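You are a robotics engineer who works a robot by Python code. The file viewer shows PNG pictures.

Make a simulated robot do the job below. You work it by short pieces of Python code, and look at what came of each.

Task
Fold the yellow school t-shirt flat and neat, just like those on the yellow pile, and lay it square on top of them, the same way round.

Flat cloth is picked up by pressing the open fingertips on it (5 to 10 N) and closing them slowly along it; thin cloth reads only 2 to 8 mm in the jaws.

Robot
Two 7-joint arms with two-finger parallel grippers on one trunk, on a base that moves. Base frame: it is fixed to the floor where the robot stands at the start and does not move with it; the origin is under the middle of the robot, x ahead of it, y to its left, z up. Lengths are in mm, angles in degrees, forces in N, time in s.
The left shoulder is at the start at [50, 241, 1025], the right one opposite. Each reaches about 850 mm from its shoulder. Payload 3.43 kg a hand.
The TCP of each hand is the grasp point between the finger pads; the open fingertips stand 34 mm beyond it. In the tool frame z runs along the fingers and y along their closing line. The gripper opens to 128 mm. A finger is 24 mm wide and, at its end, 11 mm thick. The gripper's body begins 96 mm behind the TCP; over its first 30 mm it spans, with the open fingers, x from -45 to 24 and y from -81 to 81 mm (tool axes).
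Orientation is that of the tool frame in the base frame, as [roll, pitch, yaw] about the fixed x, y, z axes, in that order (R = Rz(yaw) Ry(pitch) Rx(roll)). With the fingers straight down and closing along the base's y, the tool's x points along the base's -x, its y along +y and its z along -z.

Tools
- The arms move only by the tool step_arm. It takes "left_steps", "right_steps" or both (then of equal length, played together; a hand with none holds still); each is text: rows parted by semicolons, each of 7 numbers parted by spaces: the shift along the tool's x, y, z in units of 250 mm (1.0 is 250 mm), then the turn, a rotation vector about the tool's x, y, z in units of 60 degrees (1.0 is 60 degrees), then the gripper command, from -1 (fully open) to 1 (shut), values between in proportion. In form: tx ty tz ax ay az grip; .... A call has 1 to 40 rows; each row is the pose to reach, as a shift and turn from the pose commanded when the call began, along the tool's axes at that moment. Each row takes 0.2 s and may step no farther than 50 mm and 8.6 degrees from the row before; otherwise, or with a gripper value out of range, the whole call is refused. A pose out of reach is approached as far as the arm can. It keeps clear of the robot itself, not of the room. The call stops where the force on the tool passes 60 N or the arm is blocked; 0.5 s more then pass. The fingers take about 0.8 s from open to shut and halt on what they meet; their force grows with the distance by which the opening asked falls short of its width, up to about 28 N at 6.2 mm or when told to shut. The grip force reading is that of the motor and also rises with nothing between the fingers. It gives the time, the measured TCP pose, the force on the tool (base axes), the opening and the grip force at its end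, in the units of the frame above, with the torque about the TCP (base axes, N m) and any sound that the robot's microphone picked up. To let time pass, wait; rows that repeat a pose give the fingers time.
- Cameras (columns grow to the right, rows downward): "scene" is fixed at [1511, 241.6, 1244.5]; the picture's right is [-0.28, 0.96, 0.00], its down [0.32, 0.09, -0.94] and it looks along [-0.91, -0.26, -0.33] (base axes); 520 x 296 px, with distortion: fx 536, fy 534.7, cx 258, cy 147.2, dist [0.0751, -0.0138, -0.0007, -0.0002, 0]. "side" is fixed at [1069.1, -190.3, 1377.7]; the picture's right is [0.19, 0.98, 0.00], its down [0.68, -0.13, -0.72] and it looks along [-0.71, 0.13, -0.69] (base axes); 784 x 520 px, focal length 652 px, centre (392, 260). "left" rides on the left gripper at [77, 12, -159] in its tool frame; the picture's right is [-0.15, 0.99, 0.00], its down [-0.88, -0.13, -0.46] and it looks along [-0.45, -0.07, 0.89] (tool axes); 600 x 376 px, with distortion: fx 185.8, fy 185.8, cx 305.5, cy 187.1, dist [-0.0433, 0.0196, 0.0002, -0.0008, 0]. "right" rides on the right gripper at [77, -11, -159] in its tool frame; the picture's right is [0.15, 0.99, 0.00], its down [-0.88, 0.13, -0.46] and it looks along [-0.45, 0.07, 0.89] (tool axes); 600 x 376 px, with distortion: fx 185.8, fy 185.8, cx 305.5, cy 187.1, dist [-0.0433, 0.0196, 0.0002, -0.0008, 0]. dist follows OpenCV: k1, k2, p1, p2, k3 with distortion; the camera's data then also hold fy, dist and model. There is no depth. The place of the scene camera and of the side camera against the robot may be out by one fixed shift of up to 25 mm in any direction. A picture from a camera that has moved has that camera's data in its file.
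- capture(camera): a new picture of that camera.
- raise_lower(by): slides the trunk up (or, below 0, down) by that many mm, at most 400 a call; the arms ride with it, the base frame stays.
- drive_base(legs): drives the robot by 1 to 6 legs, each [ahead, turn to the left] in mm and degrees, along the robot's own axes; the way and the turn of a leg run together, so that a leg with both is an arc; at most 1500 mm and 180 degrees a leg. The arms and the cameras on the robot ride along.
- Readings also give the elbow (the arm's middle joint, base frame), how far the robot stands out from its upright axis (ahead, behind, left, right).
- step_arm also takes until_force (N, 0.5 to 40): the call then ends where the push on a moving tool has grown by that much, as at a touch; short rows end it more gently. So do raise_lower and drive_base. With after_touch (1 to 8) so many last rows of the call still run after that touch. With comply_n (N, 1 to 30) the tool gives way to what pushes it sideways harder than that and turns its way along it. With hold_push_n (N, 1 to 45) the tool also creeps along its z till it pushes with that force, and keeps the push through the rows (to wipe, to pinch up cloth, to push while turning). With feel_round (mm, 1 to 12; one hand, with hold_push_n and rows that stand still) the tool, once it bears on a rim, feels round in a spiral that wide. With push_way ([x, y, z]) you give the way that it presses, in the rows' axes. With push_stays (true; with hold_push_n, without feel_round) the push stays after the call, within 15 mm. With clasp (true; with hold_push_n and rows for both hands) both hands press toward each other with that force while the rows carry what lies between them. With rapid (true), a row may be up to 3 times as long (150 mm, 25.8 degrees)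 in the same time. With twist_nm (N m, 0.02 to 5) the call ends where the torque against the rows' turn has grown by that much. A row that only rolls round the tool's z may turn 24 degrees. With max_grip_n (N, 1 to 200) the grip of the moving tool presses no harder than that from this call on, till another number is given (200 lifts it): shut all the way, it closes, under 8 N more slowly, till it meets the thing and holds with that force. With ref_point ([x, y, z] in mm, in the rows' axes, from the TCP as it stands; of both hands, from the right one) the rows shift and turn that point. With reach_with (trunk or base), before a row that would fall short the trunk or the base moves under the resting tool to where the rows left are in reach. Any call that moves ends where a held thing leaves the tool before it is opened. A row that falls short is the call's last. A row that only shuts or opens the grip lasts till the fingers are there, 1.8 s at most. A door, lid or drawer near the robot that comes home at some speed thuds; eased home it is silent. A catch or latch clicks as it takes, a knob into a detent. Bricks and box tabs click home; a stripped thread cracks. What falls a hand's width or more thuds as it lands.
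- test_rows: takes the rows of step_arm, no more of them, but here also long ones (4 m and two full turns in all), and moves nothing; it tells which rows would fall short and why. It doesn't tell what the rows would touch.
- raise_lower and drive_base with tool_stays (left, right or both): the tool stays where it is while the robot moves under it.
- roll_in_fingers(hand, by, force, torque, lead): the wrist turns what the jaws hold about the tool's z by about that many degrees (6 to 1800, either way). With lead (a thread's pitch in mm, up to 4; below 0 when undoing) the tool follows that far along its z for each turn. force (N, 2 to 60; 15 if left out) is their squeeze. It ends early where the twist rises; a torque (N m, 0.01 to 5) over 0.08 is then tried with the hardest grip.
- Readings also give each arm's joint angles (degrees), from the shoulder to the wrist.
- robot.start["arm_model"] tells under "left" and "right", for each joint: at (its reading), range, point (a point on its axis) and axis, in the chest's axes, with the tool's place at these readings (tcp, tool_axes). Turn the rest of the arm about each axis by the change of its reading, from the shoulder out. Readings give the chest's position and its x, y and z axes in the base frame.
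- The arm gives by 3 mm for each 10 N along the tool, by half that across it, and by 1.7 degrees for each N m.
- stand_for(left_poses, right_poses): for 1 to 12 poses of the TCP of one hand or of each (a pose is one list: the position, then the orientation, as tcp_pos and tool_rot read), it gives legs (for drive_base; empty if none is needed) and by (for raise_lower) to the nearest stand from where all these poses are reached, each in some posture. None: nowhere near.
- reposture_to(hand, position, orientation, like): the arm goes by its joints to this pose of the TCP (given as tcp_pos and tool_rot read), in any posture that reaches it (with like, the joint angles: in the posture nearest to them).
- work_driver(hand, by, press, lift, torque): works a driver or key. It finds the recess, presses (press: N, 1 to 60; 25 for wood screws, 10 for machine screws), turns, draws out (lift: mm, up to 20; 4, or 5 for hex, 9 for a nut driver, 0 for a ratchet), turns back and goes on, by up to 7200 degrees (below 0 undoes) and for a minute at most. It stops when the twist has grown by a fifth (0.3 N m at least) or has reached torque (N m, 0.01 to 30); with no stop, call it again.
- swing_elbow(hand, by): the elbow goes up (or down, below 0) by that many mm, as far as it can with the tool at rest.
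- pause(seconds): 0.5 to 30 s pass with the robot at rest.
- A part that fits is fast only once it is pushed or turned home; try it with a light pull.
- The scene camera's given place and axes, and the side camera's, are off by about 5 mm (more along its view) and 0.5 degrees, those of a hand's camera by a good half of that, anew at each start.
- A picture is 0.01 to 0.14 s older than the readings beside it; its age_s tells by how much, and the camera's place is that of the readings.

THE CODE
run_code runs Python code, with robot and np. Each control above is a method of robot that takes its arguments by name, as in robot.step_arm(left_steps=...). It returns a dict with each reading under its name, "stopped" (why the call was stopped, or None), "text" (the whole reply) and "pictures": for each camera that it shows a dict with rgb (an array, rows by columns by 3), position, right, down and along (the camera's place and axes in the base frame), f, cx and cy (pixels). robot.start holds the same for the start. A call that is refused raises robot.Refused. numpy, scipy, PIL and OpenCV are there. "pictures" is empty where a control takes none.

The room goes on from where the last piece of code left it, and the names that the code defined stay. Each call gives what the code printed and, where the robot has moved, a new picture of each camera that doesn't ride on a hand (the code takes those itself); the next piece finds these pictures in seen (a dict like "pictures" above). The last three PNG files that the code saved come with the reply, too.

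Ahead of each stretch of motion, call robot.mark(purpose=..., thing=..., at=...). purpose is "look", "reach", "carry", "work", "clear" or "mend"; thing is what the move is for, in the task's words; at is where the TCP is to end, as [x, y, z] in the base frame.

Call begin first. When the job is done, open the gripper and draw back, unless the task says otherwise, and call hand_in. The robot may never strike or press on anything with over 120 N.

Request:
begin()

```text
The code runs in /workdir/runs/start0.
clock: 0.0
left_tcp_pos: [429.9, 95.6, 1039.7]
left_tool_rot: [180.0, 0.0, 180.0]
left_ft_force: [0.0, 0.0, 0.0]
left_ft_torque: [0.0, 0.0, 0.0]
left_finger_gap: 128.0
left_grip_force: 0.2
left_joint angles: [133.6, 22.6, -104.7, 84.8, -50.8, 97.5, -120.6]
left_elbow: [266.0, 343.0, 1224.0]
right_tcp_pos: [382.9, -216.3, 1061.6]
right_tool_rot: [-180.0, 0.0, 179.8]
right_ft_force: [0.0, 0.0, 0.0]
right_ft_torque: [0.0, 0.0, 0.0]
right_finger_gap: 128.0
right_grip_force: 0.1
right_joint angles: [151.1, 40.3, -119.9, 97.9, -45.3, 98.9, -131.0]
right_elbow: [179.0, -428.0, 1237.0]
trunk travel left (down, up): [-197.0, 204.0]
robot x, y, heading: [-0.2, 1.9, 0.0]
stands out: [480.0, 280.0, 410.0, 500.0]
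chest position: [-0.0, -0.0, 1025.4]
chest axes: [[1.0, 0.0, 0.0], [0.0, 1.0, 0.0], [0.0, 0.0, 1.0]]
at 0 s; pictures: scene, side
```

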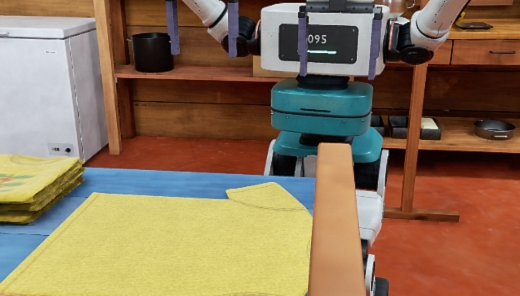

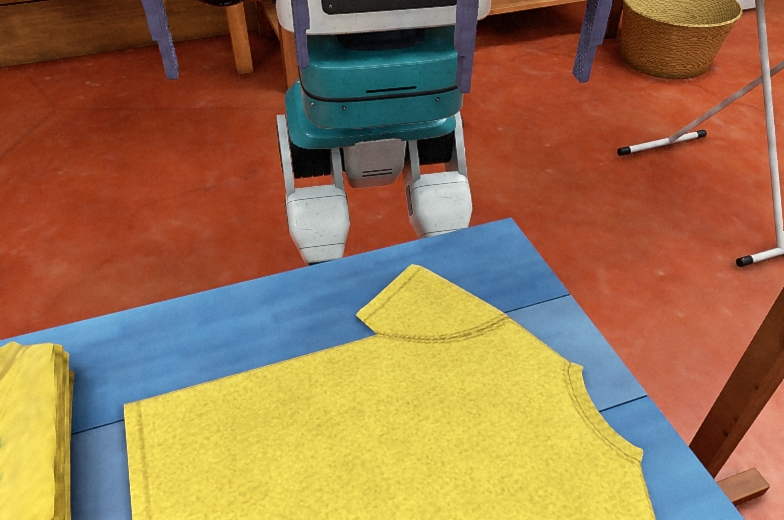

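```python
import numpy as np, cv2, json
from PIL import Image
print(robot.start.keys())
print(robot.start['arm_model'])
P={}
for c in ['left','right','scene','side']:
    r=robot.capture(camera=c)
    P[c]=r['pictures'][c]
    print(c,{k:v for k,v in P[c].items() if k!='rgb'})
def save(p,name,s=2):
    im=p['rgb'] if isinstance(p,dict) else p
    Image.fromarray(cv2.resize(im,None,fx=s,fy=s,interpolation=cv2.INTER_CUBIC)).save(name)
save(P['left'],'l.png');save(P['right'],'r.png');save(P['scene'],'s.png',3)
```

```text
dict_keys(['stopped', 'text', 'clock', 'left_tcp_pos', 'left_tool_rot', 'left_ft_force', 'left_ft_torque', 'left_finger_gap', 'left_grip_force', 'left_joint angles', 'left_elbow', 'right_tcp_pos', 'right_tool_rot', 'right_ft_force', 'right_ft_torque', 'right_finger_gap', 'right_grip_force', 'right_joint angles', 'right_elbow', 'trunk travel left (down, up)', 'robot x, y, heading', 'stands out', 'chest position', 'chest axes', 'pictures', 'arm_model'])
{'left': {'at': [133.59, 22.63, -104.72, 84.77, -50.78, 97.46, -120.56], 'range': [[-66.0, 170.0], [-23.0, 147.0], [-147.0, 147.0], [2.0, 144.0], [-164.0, 164.0], [-115.0, 115.0], [-172.0, 172.0]], 'point': [[50.0, 176.8, 0.0], [50.0, 241.2, 0.0], [112.2, 276.9, 59.2], [266.1, 342.6, 198.8], [327.0, 269.9, 223.8], [429.8, 95.7, 250.4], [429.8, 95.7, 195.4]], 'axis': [[0.0, -1.0, 0.0], [-0.6896, 0.0, 0.7242], [-0.6685, -0.3847, -0.6365], [0.5962, 0.2345, -0.7679], [-0.5038, 0.8539, -0.1304], [0.8613, 0.5081, 0.0003], [-0.0005, 0.0003, 1.0]], 'slides': [False, False, False, False, False, False, False], 'tcp': [429.9, 95.6, 14.4], 'tool_axes': [[-1.0, 0.0003, -0.0005], [0.0003, 1.0, -0.0003], [0.0005, -0.0003, -1.0]]}, 'right': {'at': [151.06, 40.26, -119.95, 97.92, -45.27, 98.92, -130.99], 'range': [[-66.0, 170.0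], [-23.0, 147.0], [-147.0, 147.0], [2.0, 144.0], [-164.0, 164.0], [-115.0, 115.0], [-172.0, 172.0]], 'point': [[50.0, -176.7, 0.0], [50.0, -241.1, 0.0], [84.3, -301.3, 62.1], [178.6, -428.3, 212.0], [250.3, -367.8, 240.7], [383.0, -216.1, 272.2], [382.9, -216.1, 217.2]], 'axis': [[0.0, -1.0, 0.0], [0.8751, 0.0, -0.4839], [0.3692, -0.6463, 0.6678], [-0.6022, 0.3809, 0.7016], [0.6502, 0.7439, 0.1542], [-0.7529, 0.6581, -0.0004], [-0.0002, -0.0008, -1.0]], 'slides': [False, False, False, False, False, False, False], 'tcp': [382.9, -216.3, 36.2], 'tool_axes': [[-1.0, 0.0029, 0.0002], [0.0029, 1.0, -0.0008], [-0.0002, -0.0008, -1.0]]}}
left {'position': array([ 352.4,  106.3, 1198.2]), 'right': array([ 1.462e-01,  9.893e-01, -9.000e-04]), 'down': array([ 0.8799, -0.1297,  0.4573]), 'along': array([ 0.4523, -0.0676, -0.8894]), 'f': 185.8, 'cx': 305.5, 'cy': 187.1, 'fy': 185.8, 'dist': array([-0.0433,  0.0196,  0.0002, -0.0008,  0.    ]), 'model': 'radial', 'age_s': 0.053}
right {'position': array([ 306.3, -228. , 1220.3]), 'right': array([-0.1443,  0.9895, -0.0019]), 'down': array([0.8805, 0.1292, 0.4561]), 'along': array([ 0.4516,  0.0642, -0.8899]), 'f': 185.8, 'cx': 305.5, 'cy': 187.1, 'fy': 185.8, 'dist': array([-0.0433,  0.0196,  0.0002, -0.0008,  0.    ]), 'model': 'radial', 'age_s': 0.021}
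scene {'position': array([1511. ,  241.6, 1244.5]), 'right': array([-0.2803,  0.9599,  0.    ]), 'down': array([ 0.3182,  0.0929, -0.9435]), 'along': array([-0.9056, -0.2645, -0.3315]), 'f': 536.0, 'cx': 258.0, 'cy': 147.2, 'fy': 534.7, 'dist': array([ 0.0751, -0.0138, -0.0007, -0.0002,  0.    ]), 'model': 'radial', 'age_s': 0.046}
side {'position': array([1069.1, -190.3, 1377.7]), 'right': array([0.1851, 0.9827, 0.    ]), 'down': array([ 0.6782, -0.1277, -0.7236]), 'along': array([-0.7111,  0.1339, -0.6902]), 'f': 652.2, 'cx': 392.0, 'cy': 260.0, 'age_s': 0.068}
at 0 s; pictures: l.png, r.png, s.png
```

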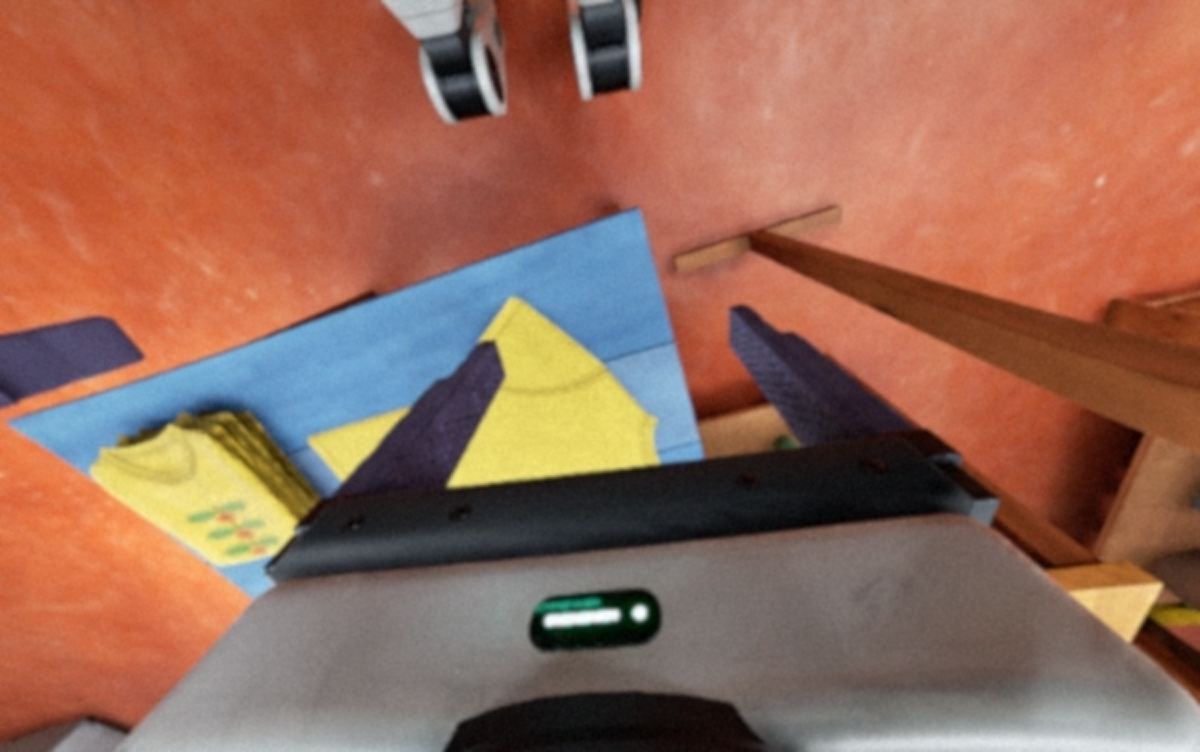

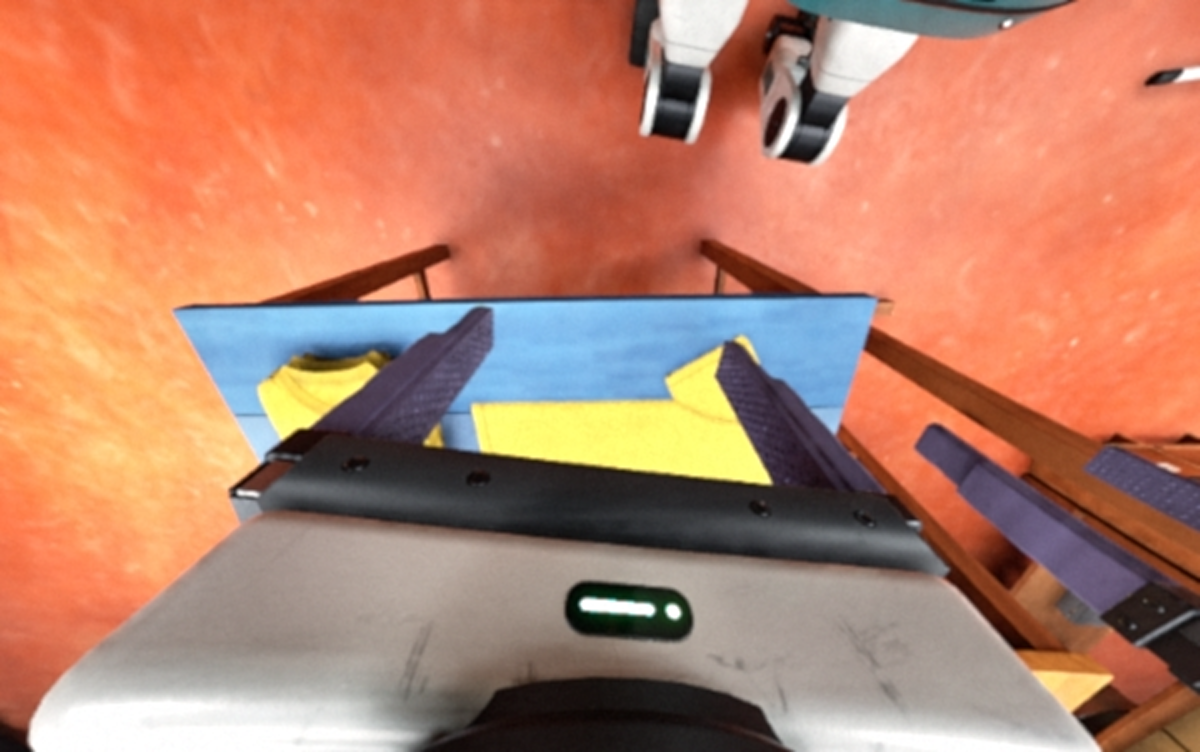

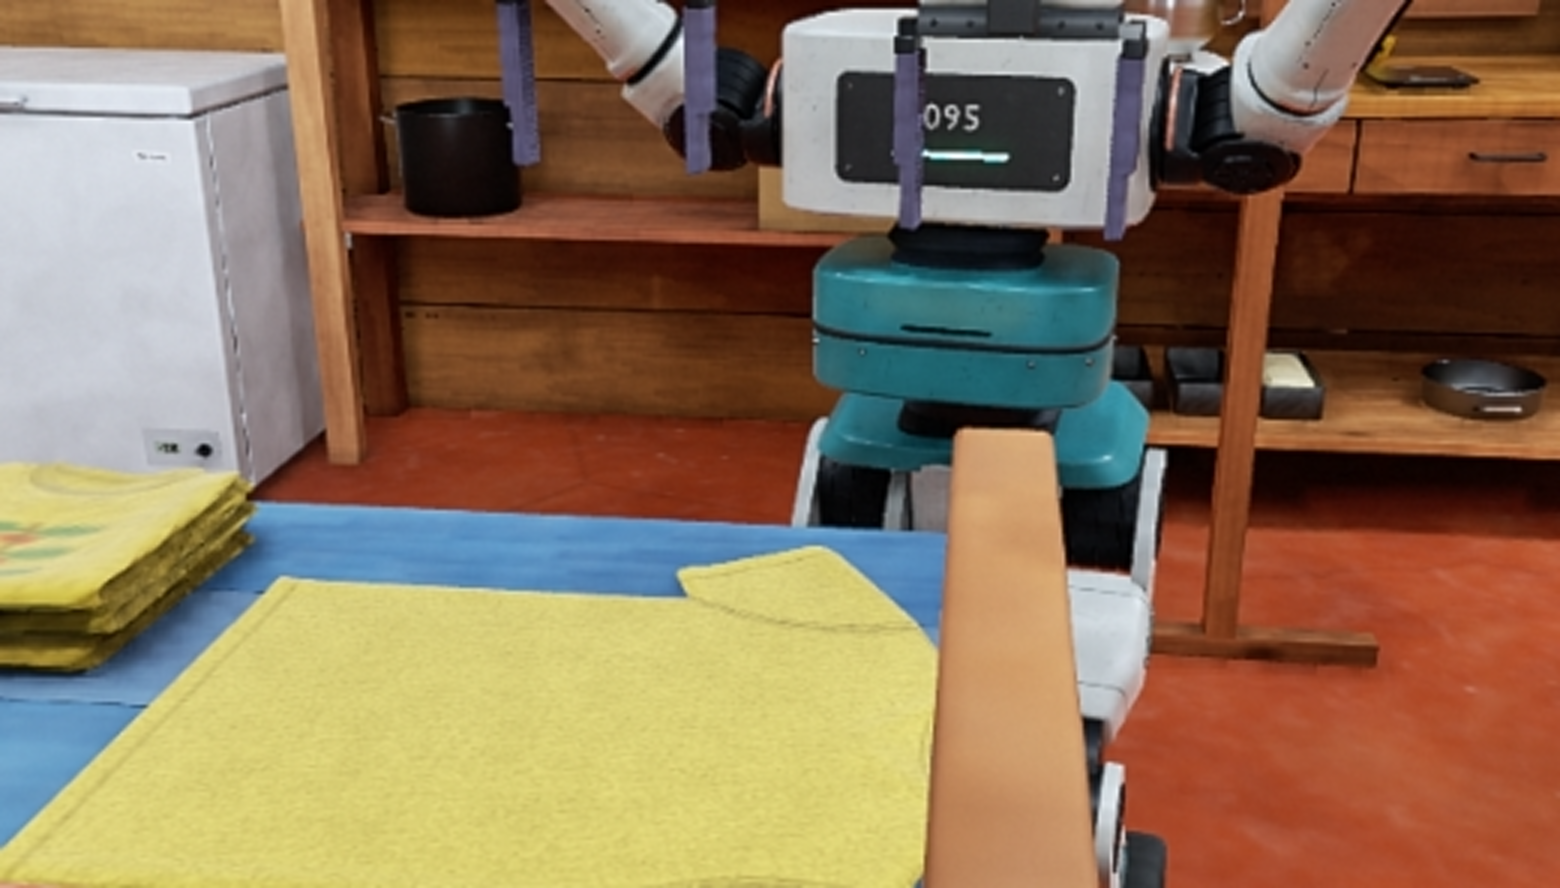

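```python
def K(p): return np.array([[p['f'],0,p['cx']],[0,p.get('fy',p['f']),p['cy']],[0,0,1.]])
def D(p): return np.array(p.get('dist',np.zeros(5)),float)
def Rm(p): return np.array([p['right'],p['down'],p['along']],float)
def ray(p,uv):
    x=cv2.undistortPointsIter(np.array([[uv]],float),K(p),D(p),None,None,(cv2.TERM_CRITERIA_COUNT|cv2.TERM_CRITERIA_EPS,100,1e-9))[0,0]
    d=Rm(p).T@np.array([x[0],x[1],1.]);return d/np.linalg.norm(d)
def onz(p,uv,z):
    d=ray(p,uv);o=np.array(p['position']);return o+d*(z-o[2])/d[2]
def proj(p,X):
    X=np.atleast_2d(X).astype(float);c=(X-p['position'])@Rm(p).T
    x=c[:,0]/c[:,2];y=c[:,1]/c[:,2];k1,k2,p1,p2,k3=D(p);r2=x*x+y*y
    f=1+k1*r2+k2*r2**2+k3*r2**3
    xd=x*f+2*p1*x*y+p2*(r2+2*x*x);yd=y*f+p1*(r2+2*y*y)+2*p2*x*y
    o=np.stack([p['f']*xd+p['cx'],p.get('fy',p['f'])*yd+p['cy']],1)
    o[c[:,2]<=1]=-1e4
    return o
def tri(obs):
    A=np.zeros((3,3));b=np.zeros(3)
    for p,uv in obs:
        d=ray(p,uv);M=np.eye(3)-np.outer(d,d);A+=M;b+=M@p['position']
    X=np.linalg.solve(A,b)
    return X.round(1),[ (proj(p,X)[0]-uv).round(1) for p,uv in obs]
def h(u,v,s=2): return ((u+.5)/s-.5,(v+.5)/s-.5)
L,R,S,SD=P['left'],P['right'],P['scene'],P['side']
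print('table corner left',tri([(L,h(639,208)),(R,h(877,298)),(SD,(512,217))]))
print('table corner right',tri([(L,h(9,425)),(R,h(175,310))]))
print('sleeve tip',tri([(L,h(514,296)),(R,h(744,335)),(SD,(416,264)),(S,h(822,546,3))]))
print('sleeve low',tri([(R,h(665,379)),(SD,(356,314)),(S,h(678,570,3))]))
print('hem',tri([(L,h(307,438)),(R,h(471,404)),(SD,(124,404)),(S,h(280,577,3))]))
print('neck',tri([(L,h(656,418)),(SD,(582,366))]))
print('pile corner',tri([(L,h(91,472)),(R,h(258,387))]))
print('post foot',tri([(L,h(840,212)),(SD,(768,485))]))
save(SD,'sd.png',2)
```

```text
table corner left (array([378.5, 125.7, 761.1]), [array([-3. ,  0.6]), array([ 0.8, -0.9]), array([4.3, 0.5])])
table corner right (array([ 530.5, -774.1,  758. ]), [array([ 0. , -0.3]), array([-0.1,  0.3])])
sleeve tip (array([451.2, -33.2, 770.9]), [array([-3.7,  0.9]), array([ 0.4, -0.3]), array([ 5.7, -4. ]), array([-0.7,  3.3])])
sleeve low (array([ 527.3, -125.6,  775.7]), [array([-0.8, -0.3]), array([ 6.4, -5.7]), array([-3.7,  2.1])])
hem (array([ 610.3, -390.4,  770.6]), [array([-3.4,  1.2]), array([-1.2, -0.1]), array([12.4, -4.5]), array([-2.8,  3.3])])
neck (array([650.8, 120.7, 759. ]), [array([-1.7, -0.5]), array([ 4.2, -0.2])])
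pile corner (array([ 593.7, -642.9,  813.6]), [array([-0.2,  0.7]), array([ 0.3, -0.6])])
post foot (array([519.7, 784.3, -16.4]), [array([-0.1, -0. ]), array([ 0.3, -0. ])])
at 0 s; pictures: sd.png
```

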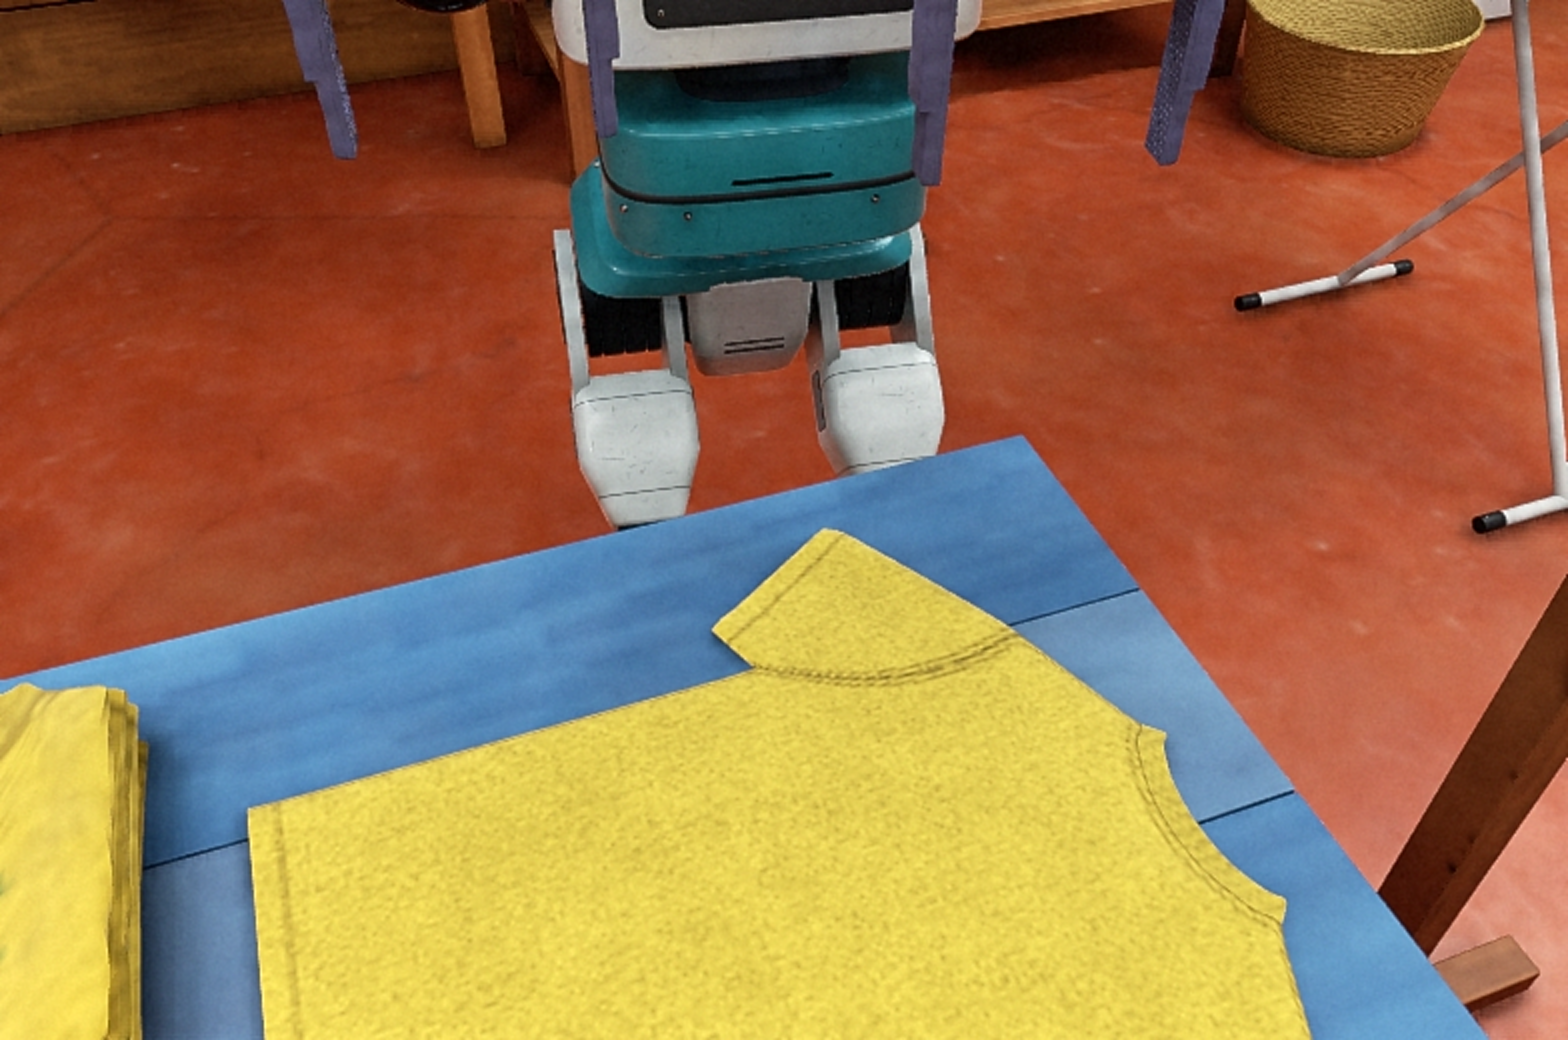

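```python
from scipy.optimize import least_squares
from scipy.spatial.transform import Rotation as Rot
tips=np.array([[382.9,-216.3-69.5,1027.6],[382.9,-216.3+69.5,1027.6],[429.9,95.6-69.5,1005.7],[429.9,95.6+69.5,1005.7]])
print(proj(SD,tips)*2,proj(S,tips)*3)
tipSD=[h(345,157),h(607,134),h(929,184),h(1163,163)]
tipS=[h(526,163,3),h(698,172,3),h(910,227,3),h(1113,239,3)]
pts=[ {'L':h(639,208),'R':h(877,298),'SD':h(1023,436)},
 {'L':h(9,425),'R':h(175,310)},
 {'L':h(514,296),'R':h(744,335),'SD':h(832,527),'S':h(822,546,3)},
 {'R':h(665,379),'SD':h(712,629),'S':h(678,570,3)},
 {'L':h(307,438),'R':h(471,404),'SD':h(248,809),'S':h(280,577,3)},
 {'L':h(656,418),'SD':h(1166,732)},
 {'R':h(672,398),'SD':h(752,669),'S':h(688,598,3)},
 {'L':h(673,342),'SD':h(1139,589)},
 {'L':h(697,442),'SD':h(1294,791)},
]
base={'L':L,'R':R,'S':S,'SD':SD}
def adj(p,dp,dr):
    q=dict(p);q['position']=np.array(p['position'])+dp;M=Rot.from_rotvec(np.radians(dr)).as_matrix()
    for k in['right','down','along']:q[k]=M@np.array(p[k])
    return q
def cams(x):
    return {'L':adj(L,x[0:3],x[3:6]),'R':adj(R,x[6:9],x[9:12]),'S':adj(S,x[12:15]+x[24:27],x[15:18]),'SD':adj(SD,x[18:21]+x[24:27],x[21:24])}
def res(x):
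    C=cams(x);r=[]
    for i,o in enumerate(pts):
        X=[x[28+2*i],x[29+2*i],x[27]]
        for c,uv in o.items(): r+=list((proj(C[c],X)[0]-uv)/0.7)
    r+=list(((proj(C['SD'],tips)-tipSD)/1.5).ravel())+list(((proj(C['S'],tips)-tipS)/1.5).ravel())
    r+=list(x[0:3]/2.5)+list(x[3:6]/.3)+list(x[6:9]/2.5)+list(x[9:12]/.3)+list(x[12:15]/5)+list(x[15:18]/.5)+list(x[18:21]/5)+list(x[21:24]/.5)+list(x[24:27]/15)
    return np.array(r)
x0=np.zeros(28+2*len(pts));x0[27]=760
for i,o in enumerate(pts):
    c=list(o)[0];x0[28+2*i:30+2*i]=onz(base[c],o[c],760)[:2]
sol=least_squares(res,x0);x=sol.x;print(x[:27].reshape(-1,3).round(2),x[27],x[28:].reshape(-1,2).round(1));print(res(x).round(1))
C=cams(x);CAL=x.copy();ZT=x[27]
def top(p,z,xr=(300,1200),yr=(300,-900),s=1.0):
    # picture: up = +x, left = +y
    xs=np.arange(xr[1],xr[0],-1/s);ys=np.arange(yr[0],yr[1],-1/s)
    Y,X=np.meshgrid(ys,xs);uv=proj(p,np.stack([X.ravel(),Y.ravel(),np.full(X.size,z)],1)).astype(np.float32)
    im=cv2.remap(p['rgb'],uv[:,0].reshape(X.shape),uv[:,1].reshape(X.shape),cv2.INTER_CUBIC)
    for gx in range(int(np.ceil(xr[0]/100))*100,int(xr[1])+1,100):
        r=int((xr[1]-gx)*s);cv2.line(im,(0,r),(im.shape[1],r),(255,255,255),1);cv2.putText(im,str(gx),(2,r-2),0,.45,(255,255,255),1)
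    for gy in range(int(np.ceil(yr[1]/100))*100,int(yr[0])+1,100):
        c=int((yr[0]-gy)*s);cv2.line(im,(c,0),(c,im.shape[0]),(255,255,255),1);cv2.putText(im,str(gy),(c+2,12),0,.45,(255,255,255),1)
    return im
save(top(C['SD'],ZT),'a.png',1);save(top(C['S'],ZT),'b.png',1);save(top(C['L'],ZT+55),'c.png',1)
```

```text
[[ 382.08741878  156.32063127]
 [ 634.53530267  134.04133016]
 [ 950.23436984  181.75202133]
 [1180.94475478  159.53765295]] [[ 525.12880746  175.96130218]
 [ 697.70845822  185.66626137]
 [ 912.92134246  241.67389944]
 [1117.84976474  253.574289  ]]
[[-0.17 -1.12  1.16]
 [ 0.1  -0.11 -0.16]
 [-1.22  2.34  1.82]
 [ 0.36  0.14  0.16]
 [ 3.07 -2.41  1.29]
 [-0.15 -0.15  0.31]
 [-3.57  3.73 -2.31]
 [ 0.33  0.34  0.1 ]
 [-4.46 11.91 -9.19]] 768.4964906711036 [[ 379.   130. ]
 [ 523.8 -753.6]
 [ 450.5  -26.5]
 [ 525.3 -116.7]
 [ 608.9 -382.3]
 [ 649.3  126.2]
 [ 560.2  -97.7]
 [ 539.   154.6]
 [ 700.   179.9]]
[-0.9  0.3  0.9  1.1 -0.  -0.9 -0.1 -0.7 -0.1  0.7 -0.7 -0.6 -0.  -0.3
 -0.7  1.4  2.   0.2 -0.2 -2.2  0.6  0.5 -0.7  1.   0.1  0.1 -0.3 -0.4
  0.1  0.2  0.1 -0.2  1.4  0.2 -0.6  0.1  0.4  0.9  0.5 -0.4 -1.3 -1.3
 -0.4  0.5  0.2 -0.4  0.7  0.3 -0.3  0.   0.8 -0.8 -0.3 -0.2 -0.3 -0.1
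  0.2 -0.2 -0.6  0.2 -0.6  0.2  0.   0.2  0.5  0.  -0.1 -0.4  0.5  0.3
 -0.4 -0.5 -0.5  0.9  0.7  1.2  0.5  0.5  0.6 -0.5  0.3 -0.3 -0.3  0.6
 -0.7  0.7 -0.5  0.7  0.7  0.2 -0.3  0.8 -0.6]
at 0 s; pictures: a.png, b.png, c.png
```

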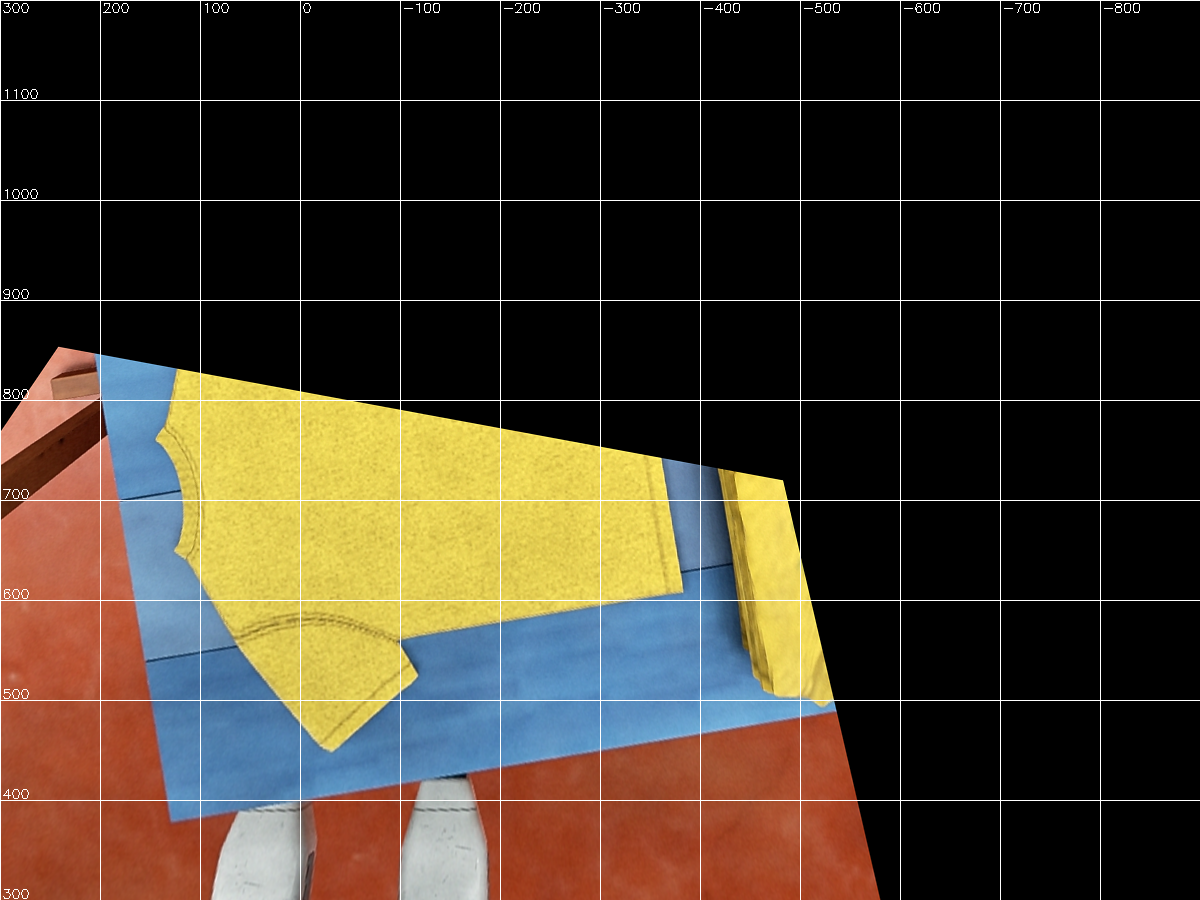

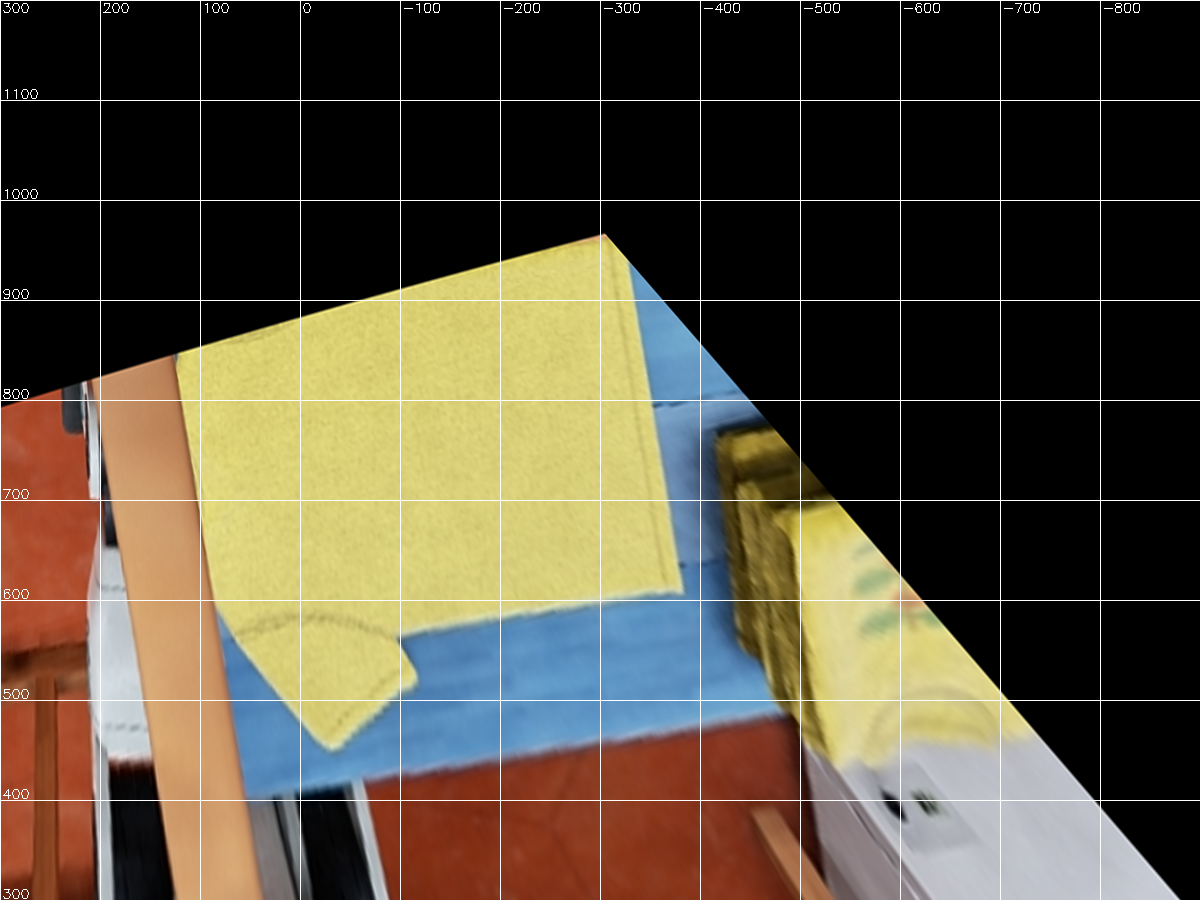

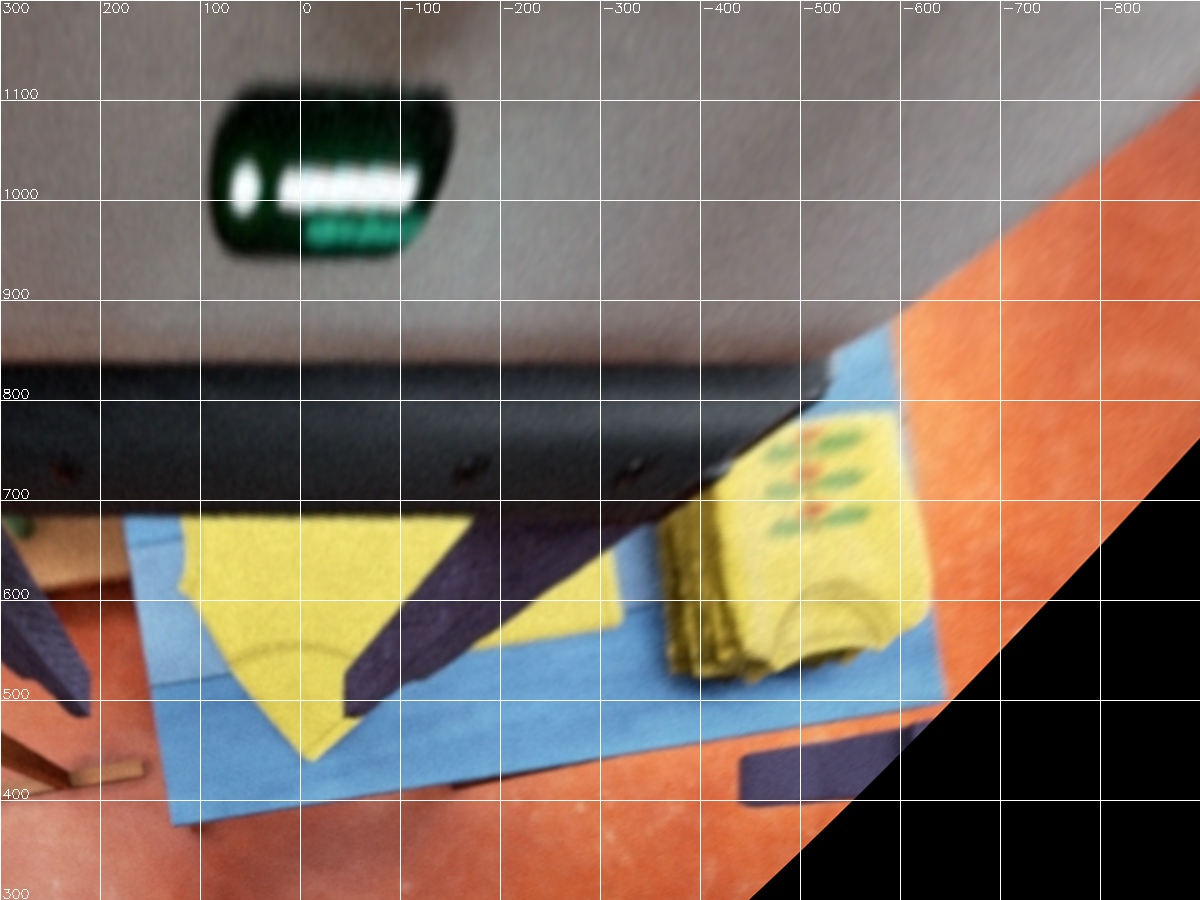

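```python
def crop(p,box,s):
    x0,y0,x1,y1=box;return cv2.resize(p['rgb'][y0:y1,x0:x1],None,fx=s,fy=s,interpolation=cv2.INTER_CUBIC)
save(crop(L,(320,80,600,376),4),'a.png',1);save(crop(R,(400,120,600,376),4),'b.png',1);save(crop(L,(20,180,200,310),7),'c.png',1)
print(onz(C['L'],h(757,243),20),onz(C['L'],h(676,262),20),onz(C['L'],h(840,212),20))
for uv in [h(957,430,3),h(1050,432,3)]:
  for z in [900,950,1000,1050,1100]: print(z,onz(C['S'],uv,z).round(),proj(C['L'],onz(C['S'],uv,z))*2,proj(C['R'],onz(C['S'],uv,z))*2)
```

```text
[573.76640419 522.25801457  20.        ] [595.18668745 272.49857559  20.        ] [519.14066031 766.67113982  20.        ]
900 [541.  83. 900.] [[617.44705349 407.48219686]] [[847.89531467 463.46170094]]
950 [685. 108. 950.] [[662.58657123 549.79304256]] [[837.99533536 585.68411769]]
1000 [ 829.  133. 1000.] [[702.16268443 674.80671175]] [[829.42888418 695.80325236]]
1050 [ 973.  158. 1050.] [[738.48072366 789.89419006]] [[823.64744289 799.42842057]]
1100 [1117.  183. 1100.] [[775.41315125 907.36024825]] [[821.6731049  903.89499388]]
900 [529. 141. 900.] [[677.03285718 388.34275315]] [[899.27765219 460.30184346]]
950 [675. 157. 950.] [[710.98596254 537.57108644]] [[879.80586298 583.38418509]]
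1000 [ 820.  174. 1000.] [[740.22321578 667.52761926]] [[862.6850368  694.68670494]]
1050 [ 966.  190. 1050.] [[767.55463829 786.24521491]] [[849.23163806 799.49152625]]
1100 [1112.  206. 1100.] [[796.73520485 906.52625711]] [[840.23998838 904.81620479]]
at 0 s; pictures: a.png, b.png, c.png
```

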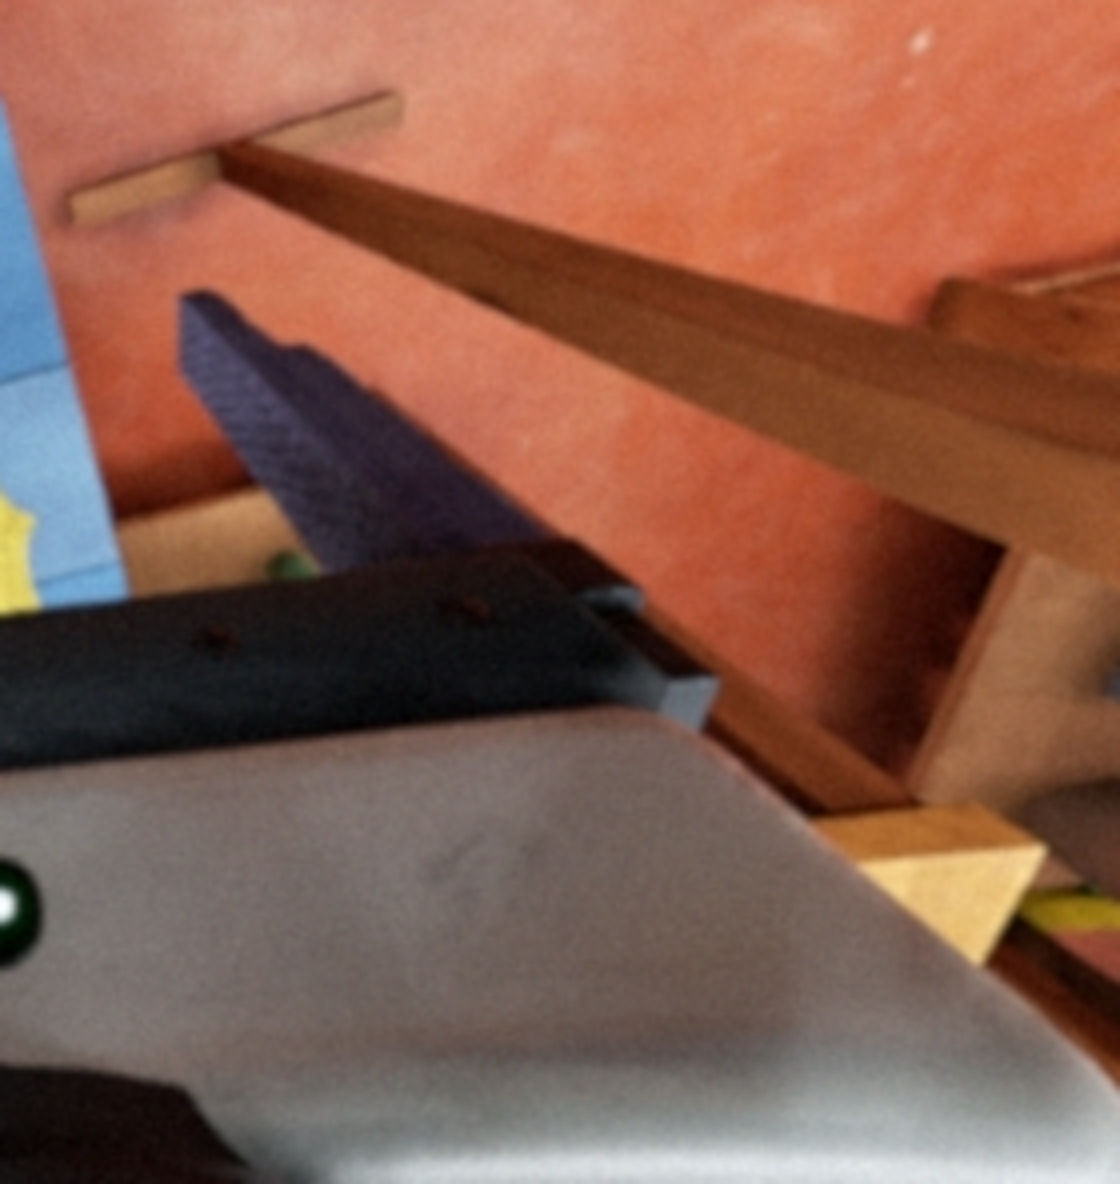

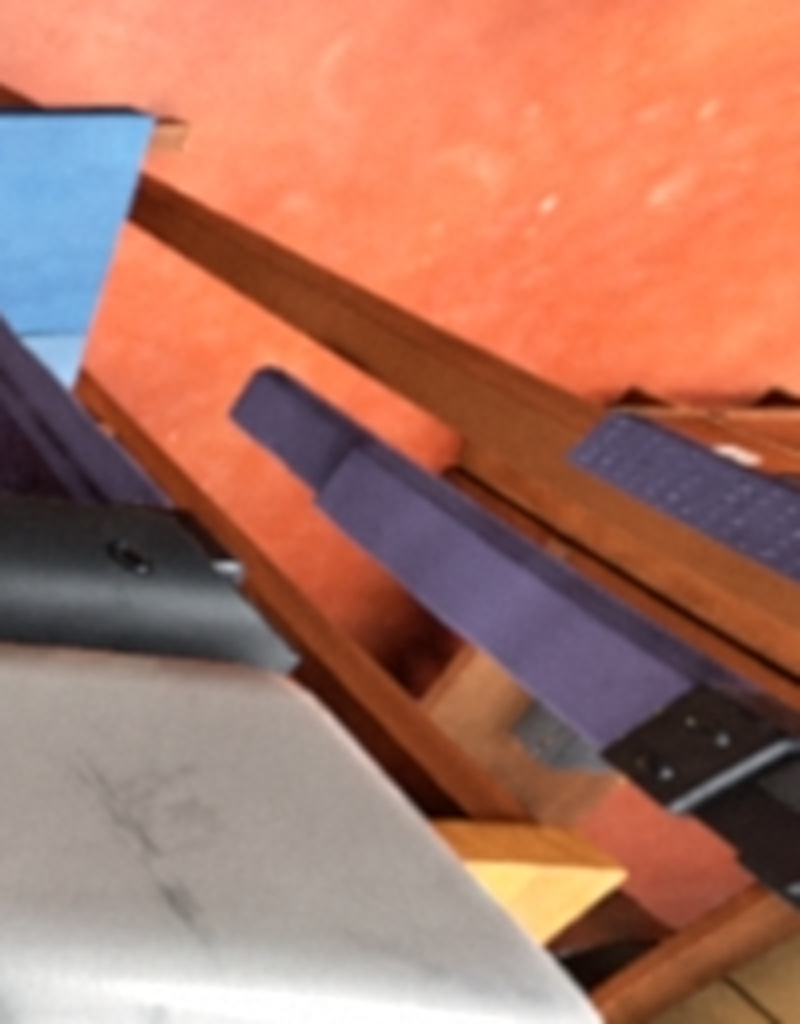

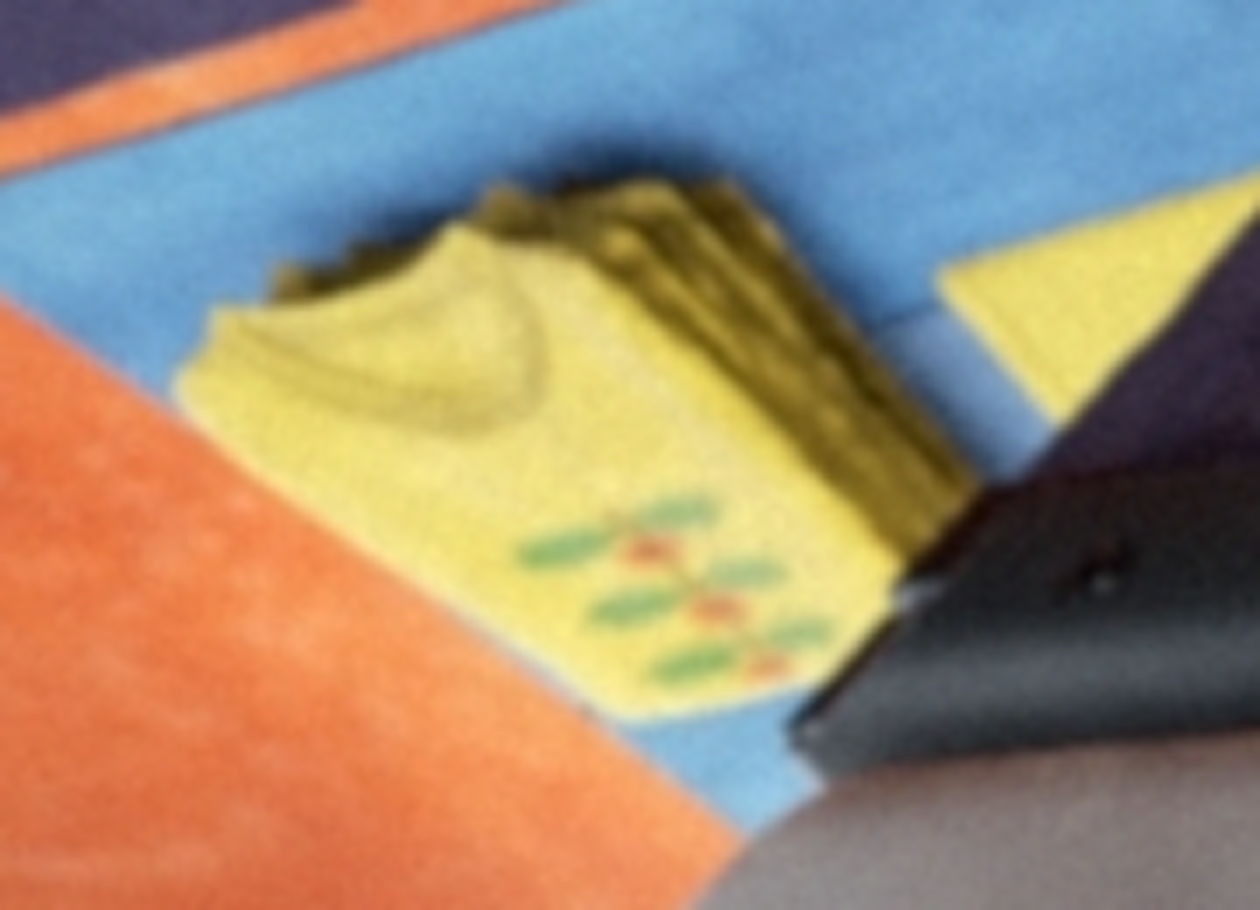

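```python
TH=np.radians(9.7);Wv=np.array([np.cos(TH),np.sin(TH),0]);Uv=np.array([-np.sin(TH),np.cos(TH),0]);Zv=np.array([0,0,1.])
def T(X): X=np.asarray(X,float);return np.stack([X@Wv,X@Uv,X[...,2]],-1).round(1)
def B(w,u,z): return w*Wv+u*Uv+z*Zv
print('beam2',tri([(C['L'],h(1160,587)),(C['R'],h(1112,677))]))
print('legs',T(onz(C['R'],h(440,250),0)),T(onz(C['R'],h(707,246),0)))
print('wheel',tri([(C['L'],h(478,120)),(C['R'],h(670,140))]),tri([(C['L'],h(610,95)),(C['R'],h(795,162))]))
print('teal slot L end',tri([(C['SD'],h(733,183)),(C['S'],h(902,328,3))]),tri([(C['SD'],h(831,174)),(C['S'],h(990,334,3))]))
print('knee', tri([(C['SD'],h(935,362)),(C['S'],h(1140,597,3))]))
print('lower teal', tri([(C['SD'],h(895,245)),(C['S'],h(1125,470,3))]))
# pile
def hc(u,v,x0=20,y0=180,s=7): return ((u+.5)/s-.5+x0,(v+.5)/s-.5+y0)
for n,o in {'collar Lside':[(C['L'],hc(458,222)),(C['SD'],h(25,684)),(C['S'],h(182,468,3))],
 'shoulder L':[(C['L'],hc(590,262)),(C['SD'],h(106,687)),(C['S'],h(238,473,3))],
 'collar R':[(C['L'],hc(213,308)),(C['R'],h(287,366))],
 'shoulder R':[(C['L'],hc(172,385)),(C['R'],h(258,387))],
 'red1':[(C['L'],hc(650,552)),(C['S'],h(12,539,3))]}.items():
    X,e=tri(o);print(n,T(X),e)
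for z in [815,825]:
  print(z,'far R',T(onz(C['L'],hc(620,722),z)),'far L',T(onz(C['S'],h(92,606,3),z)))
print('base',T(onz(C['S'],h(85,670,3),ZT)),T(onz(C['L'],hc(735,180),ZT)))
def Rtool(yaw=0,tilt=0,lean=0):
    # fingers down, closing along U; yaw about z; tilt>0: fingers point away from robot (+W); lean>0: fingers point to +U
    R0=np.array([[-1,0,0],[0,1,0],[0,0,-1.]])
    M=Rot.from_euler('z',np.degrees(TH),degrees=True)*Rot.from_euler('y',-tilt,degrees=True)*Rot.from_euler('x',lean,degrees=True)*Rot.from_euler('z',yaw,degrees=True)
    return M.as_matrix()@R0
def eul(R): return Rot.from_matrix(R).as_euler('xyz',degrees=True)
def pose(p,R): return [float(v) for v in list(p)+list(eul(R))]
for tilt in [0,20,35,45]:
    R_=Rtool(0,tilt)
    r=robot.stand_for(left_poses=[pose(B(970,-130,ZT)-34*R_[:,2],R_)],right_poses=[pose(B(885,-455,ZT)-34*R_[:,2],R_)])
    print(tilt,r['text'])
```

```text
beam2 (array([943.6, 766.2, 880.1]), [array([-0.6, -0.6]), array([0.3, 0.5])])
legs [ 428.8 -816.4   -0. ] [437.1  30.5   0. ]
wheel (array([ 206.6, -121.5,  383.3]), [array([-0. , -0.2]), array([-0.1,  0.2])]) (array([208. , 125.5, 401.9]), [array([ 0. , -0.8]), array([-0.3,  0.6])])
teal slot L end (array([131.3, -40.8, 850.6]), [array([-0.2,  0.4]), array([ 0.1, -0.2])]) (array([131.3,  38.8, 851. ]), [array([-0.2,  0.4]), array([ 0.1, -0.2])])
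knee (array([ 17. , 180.8, 562.5]), [array([-0.5,  0.8]), array([ 0.4, -0.4])])
lower teal (array([-52.9, 151.2, 665.5]), [array([ 0.4, -0.7]), array([-0.4,  0.4])])
collar Lside [ 445.  -583.3  810.6] [array([-1.3,  0.8]), array([-3.9,  1.9]), array([2.7, 0.8])]
shoulder L [ 470.5 -534.1  820. ] [array([-0.1,  0. ]), array([ 0.6, -0. ]), array([-0.3,  0. ])]
collar R [ 444.8 -668.6  822.7] [array([-0. ,  0.2]), array([ 0.1, -0.2])]
shoulder R [ 469.2 -713.2  824.7] [array([-0.3,  1.1]), array([ 0.5, -1. ])]
red1 [ 597.9 -631.2  817.5] [array([ 0.4, -0.2]), array([-0.3, -0.4])]
815 far R [ 684.3 -735.5  815. ] far L [ 688.  -527.2  815. ]
825 far R [ 675.9 -715.2  825. ] far L [ 708.  -514.8  825. ]
base [ 683.4 -540.9  768.5] [ 471.3 -525.2  768.5]
0 legs: None
by: None
20 legs: None
by: None
35 legs: [[0.0, -51.3], [480.2, 0.0], [0.0, 66.3]]
by: 0.0
45 legs: [[0.0, -45.0], [318.2, 0.0], [0.0, 45.0]]
by: -100.0
at 0 s; pictures: scene, side
```

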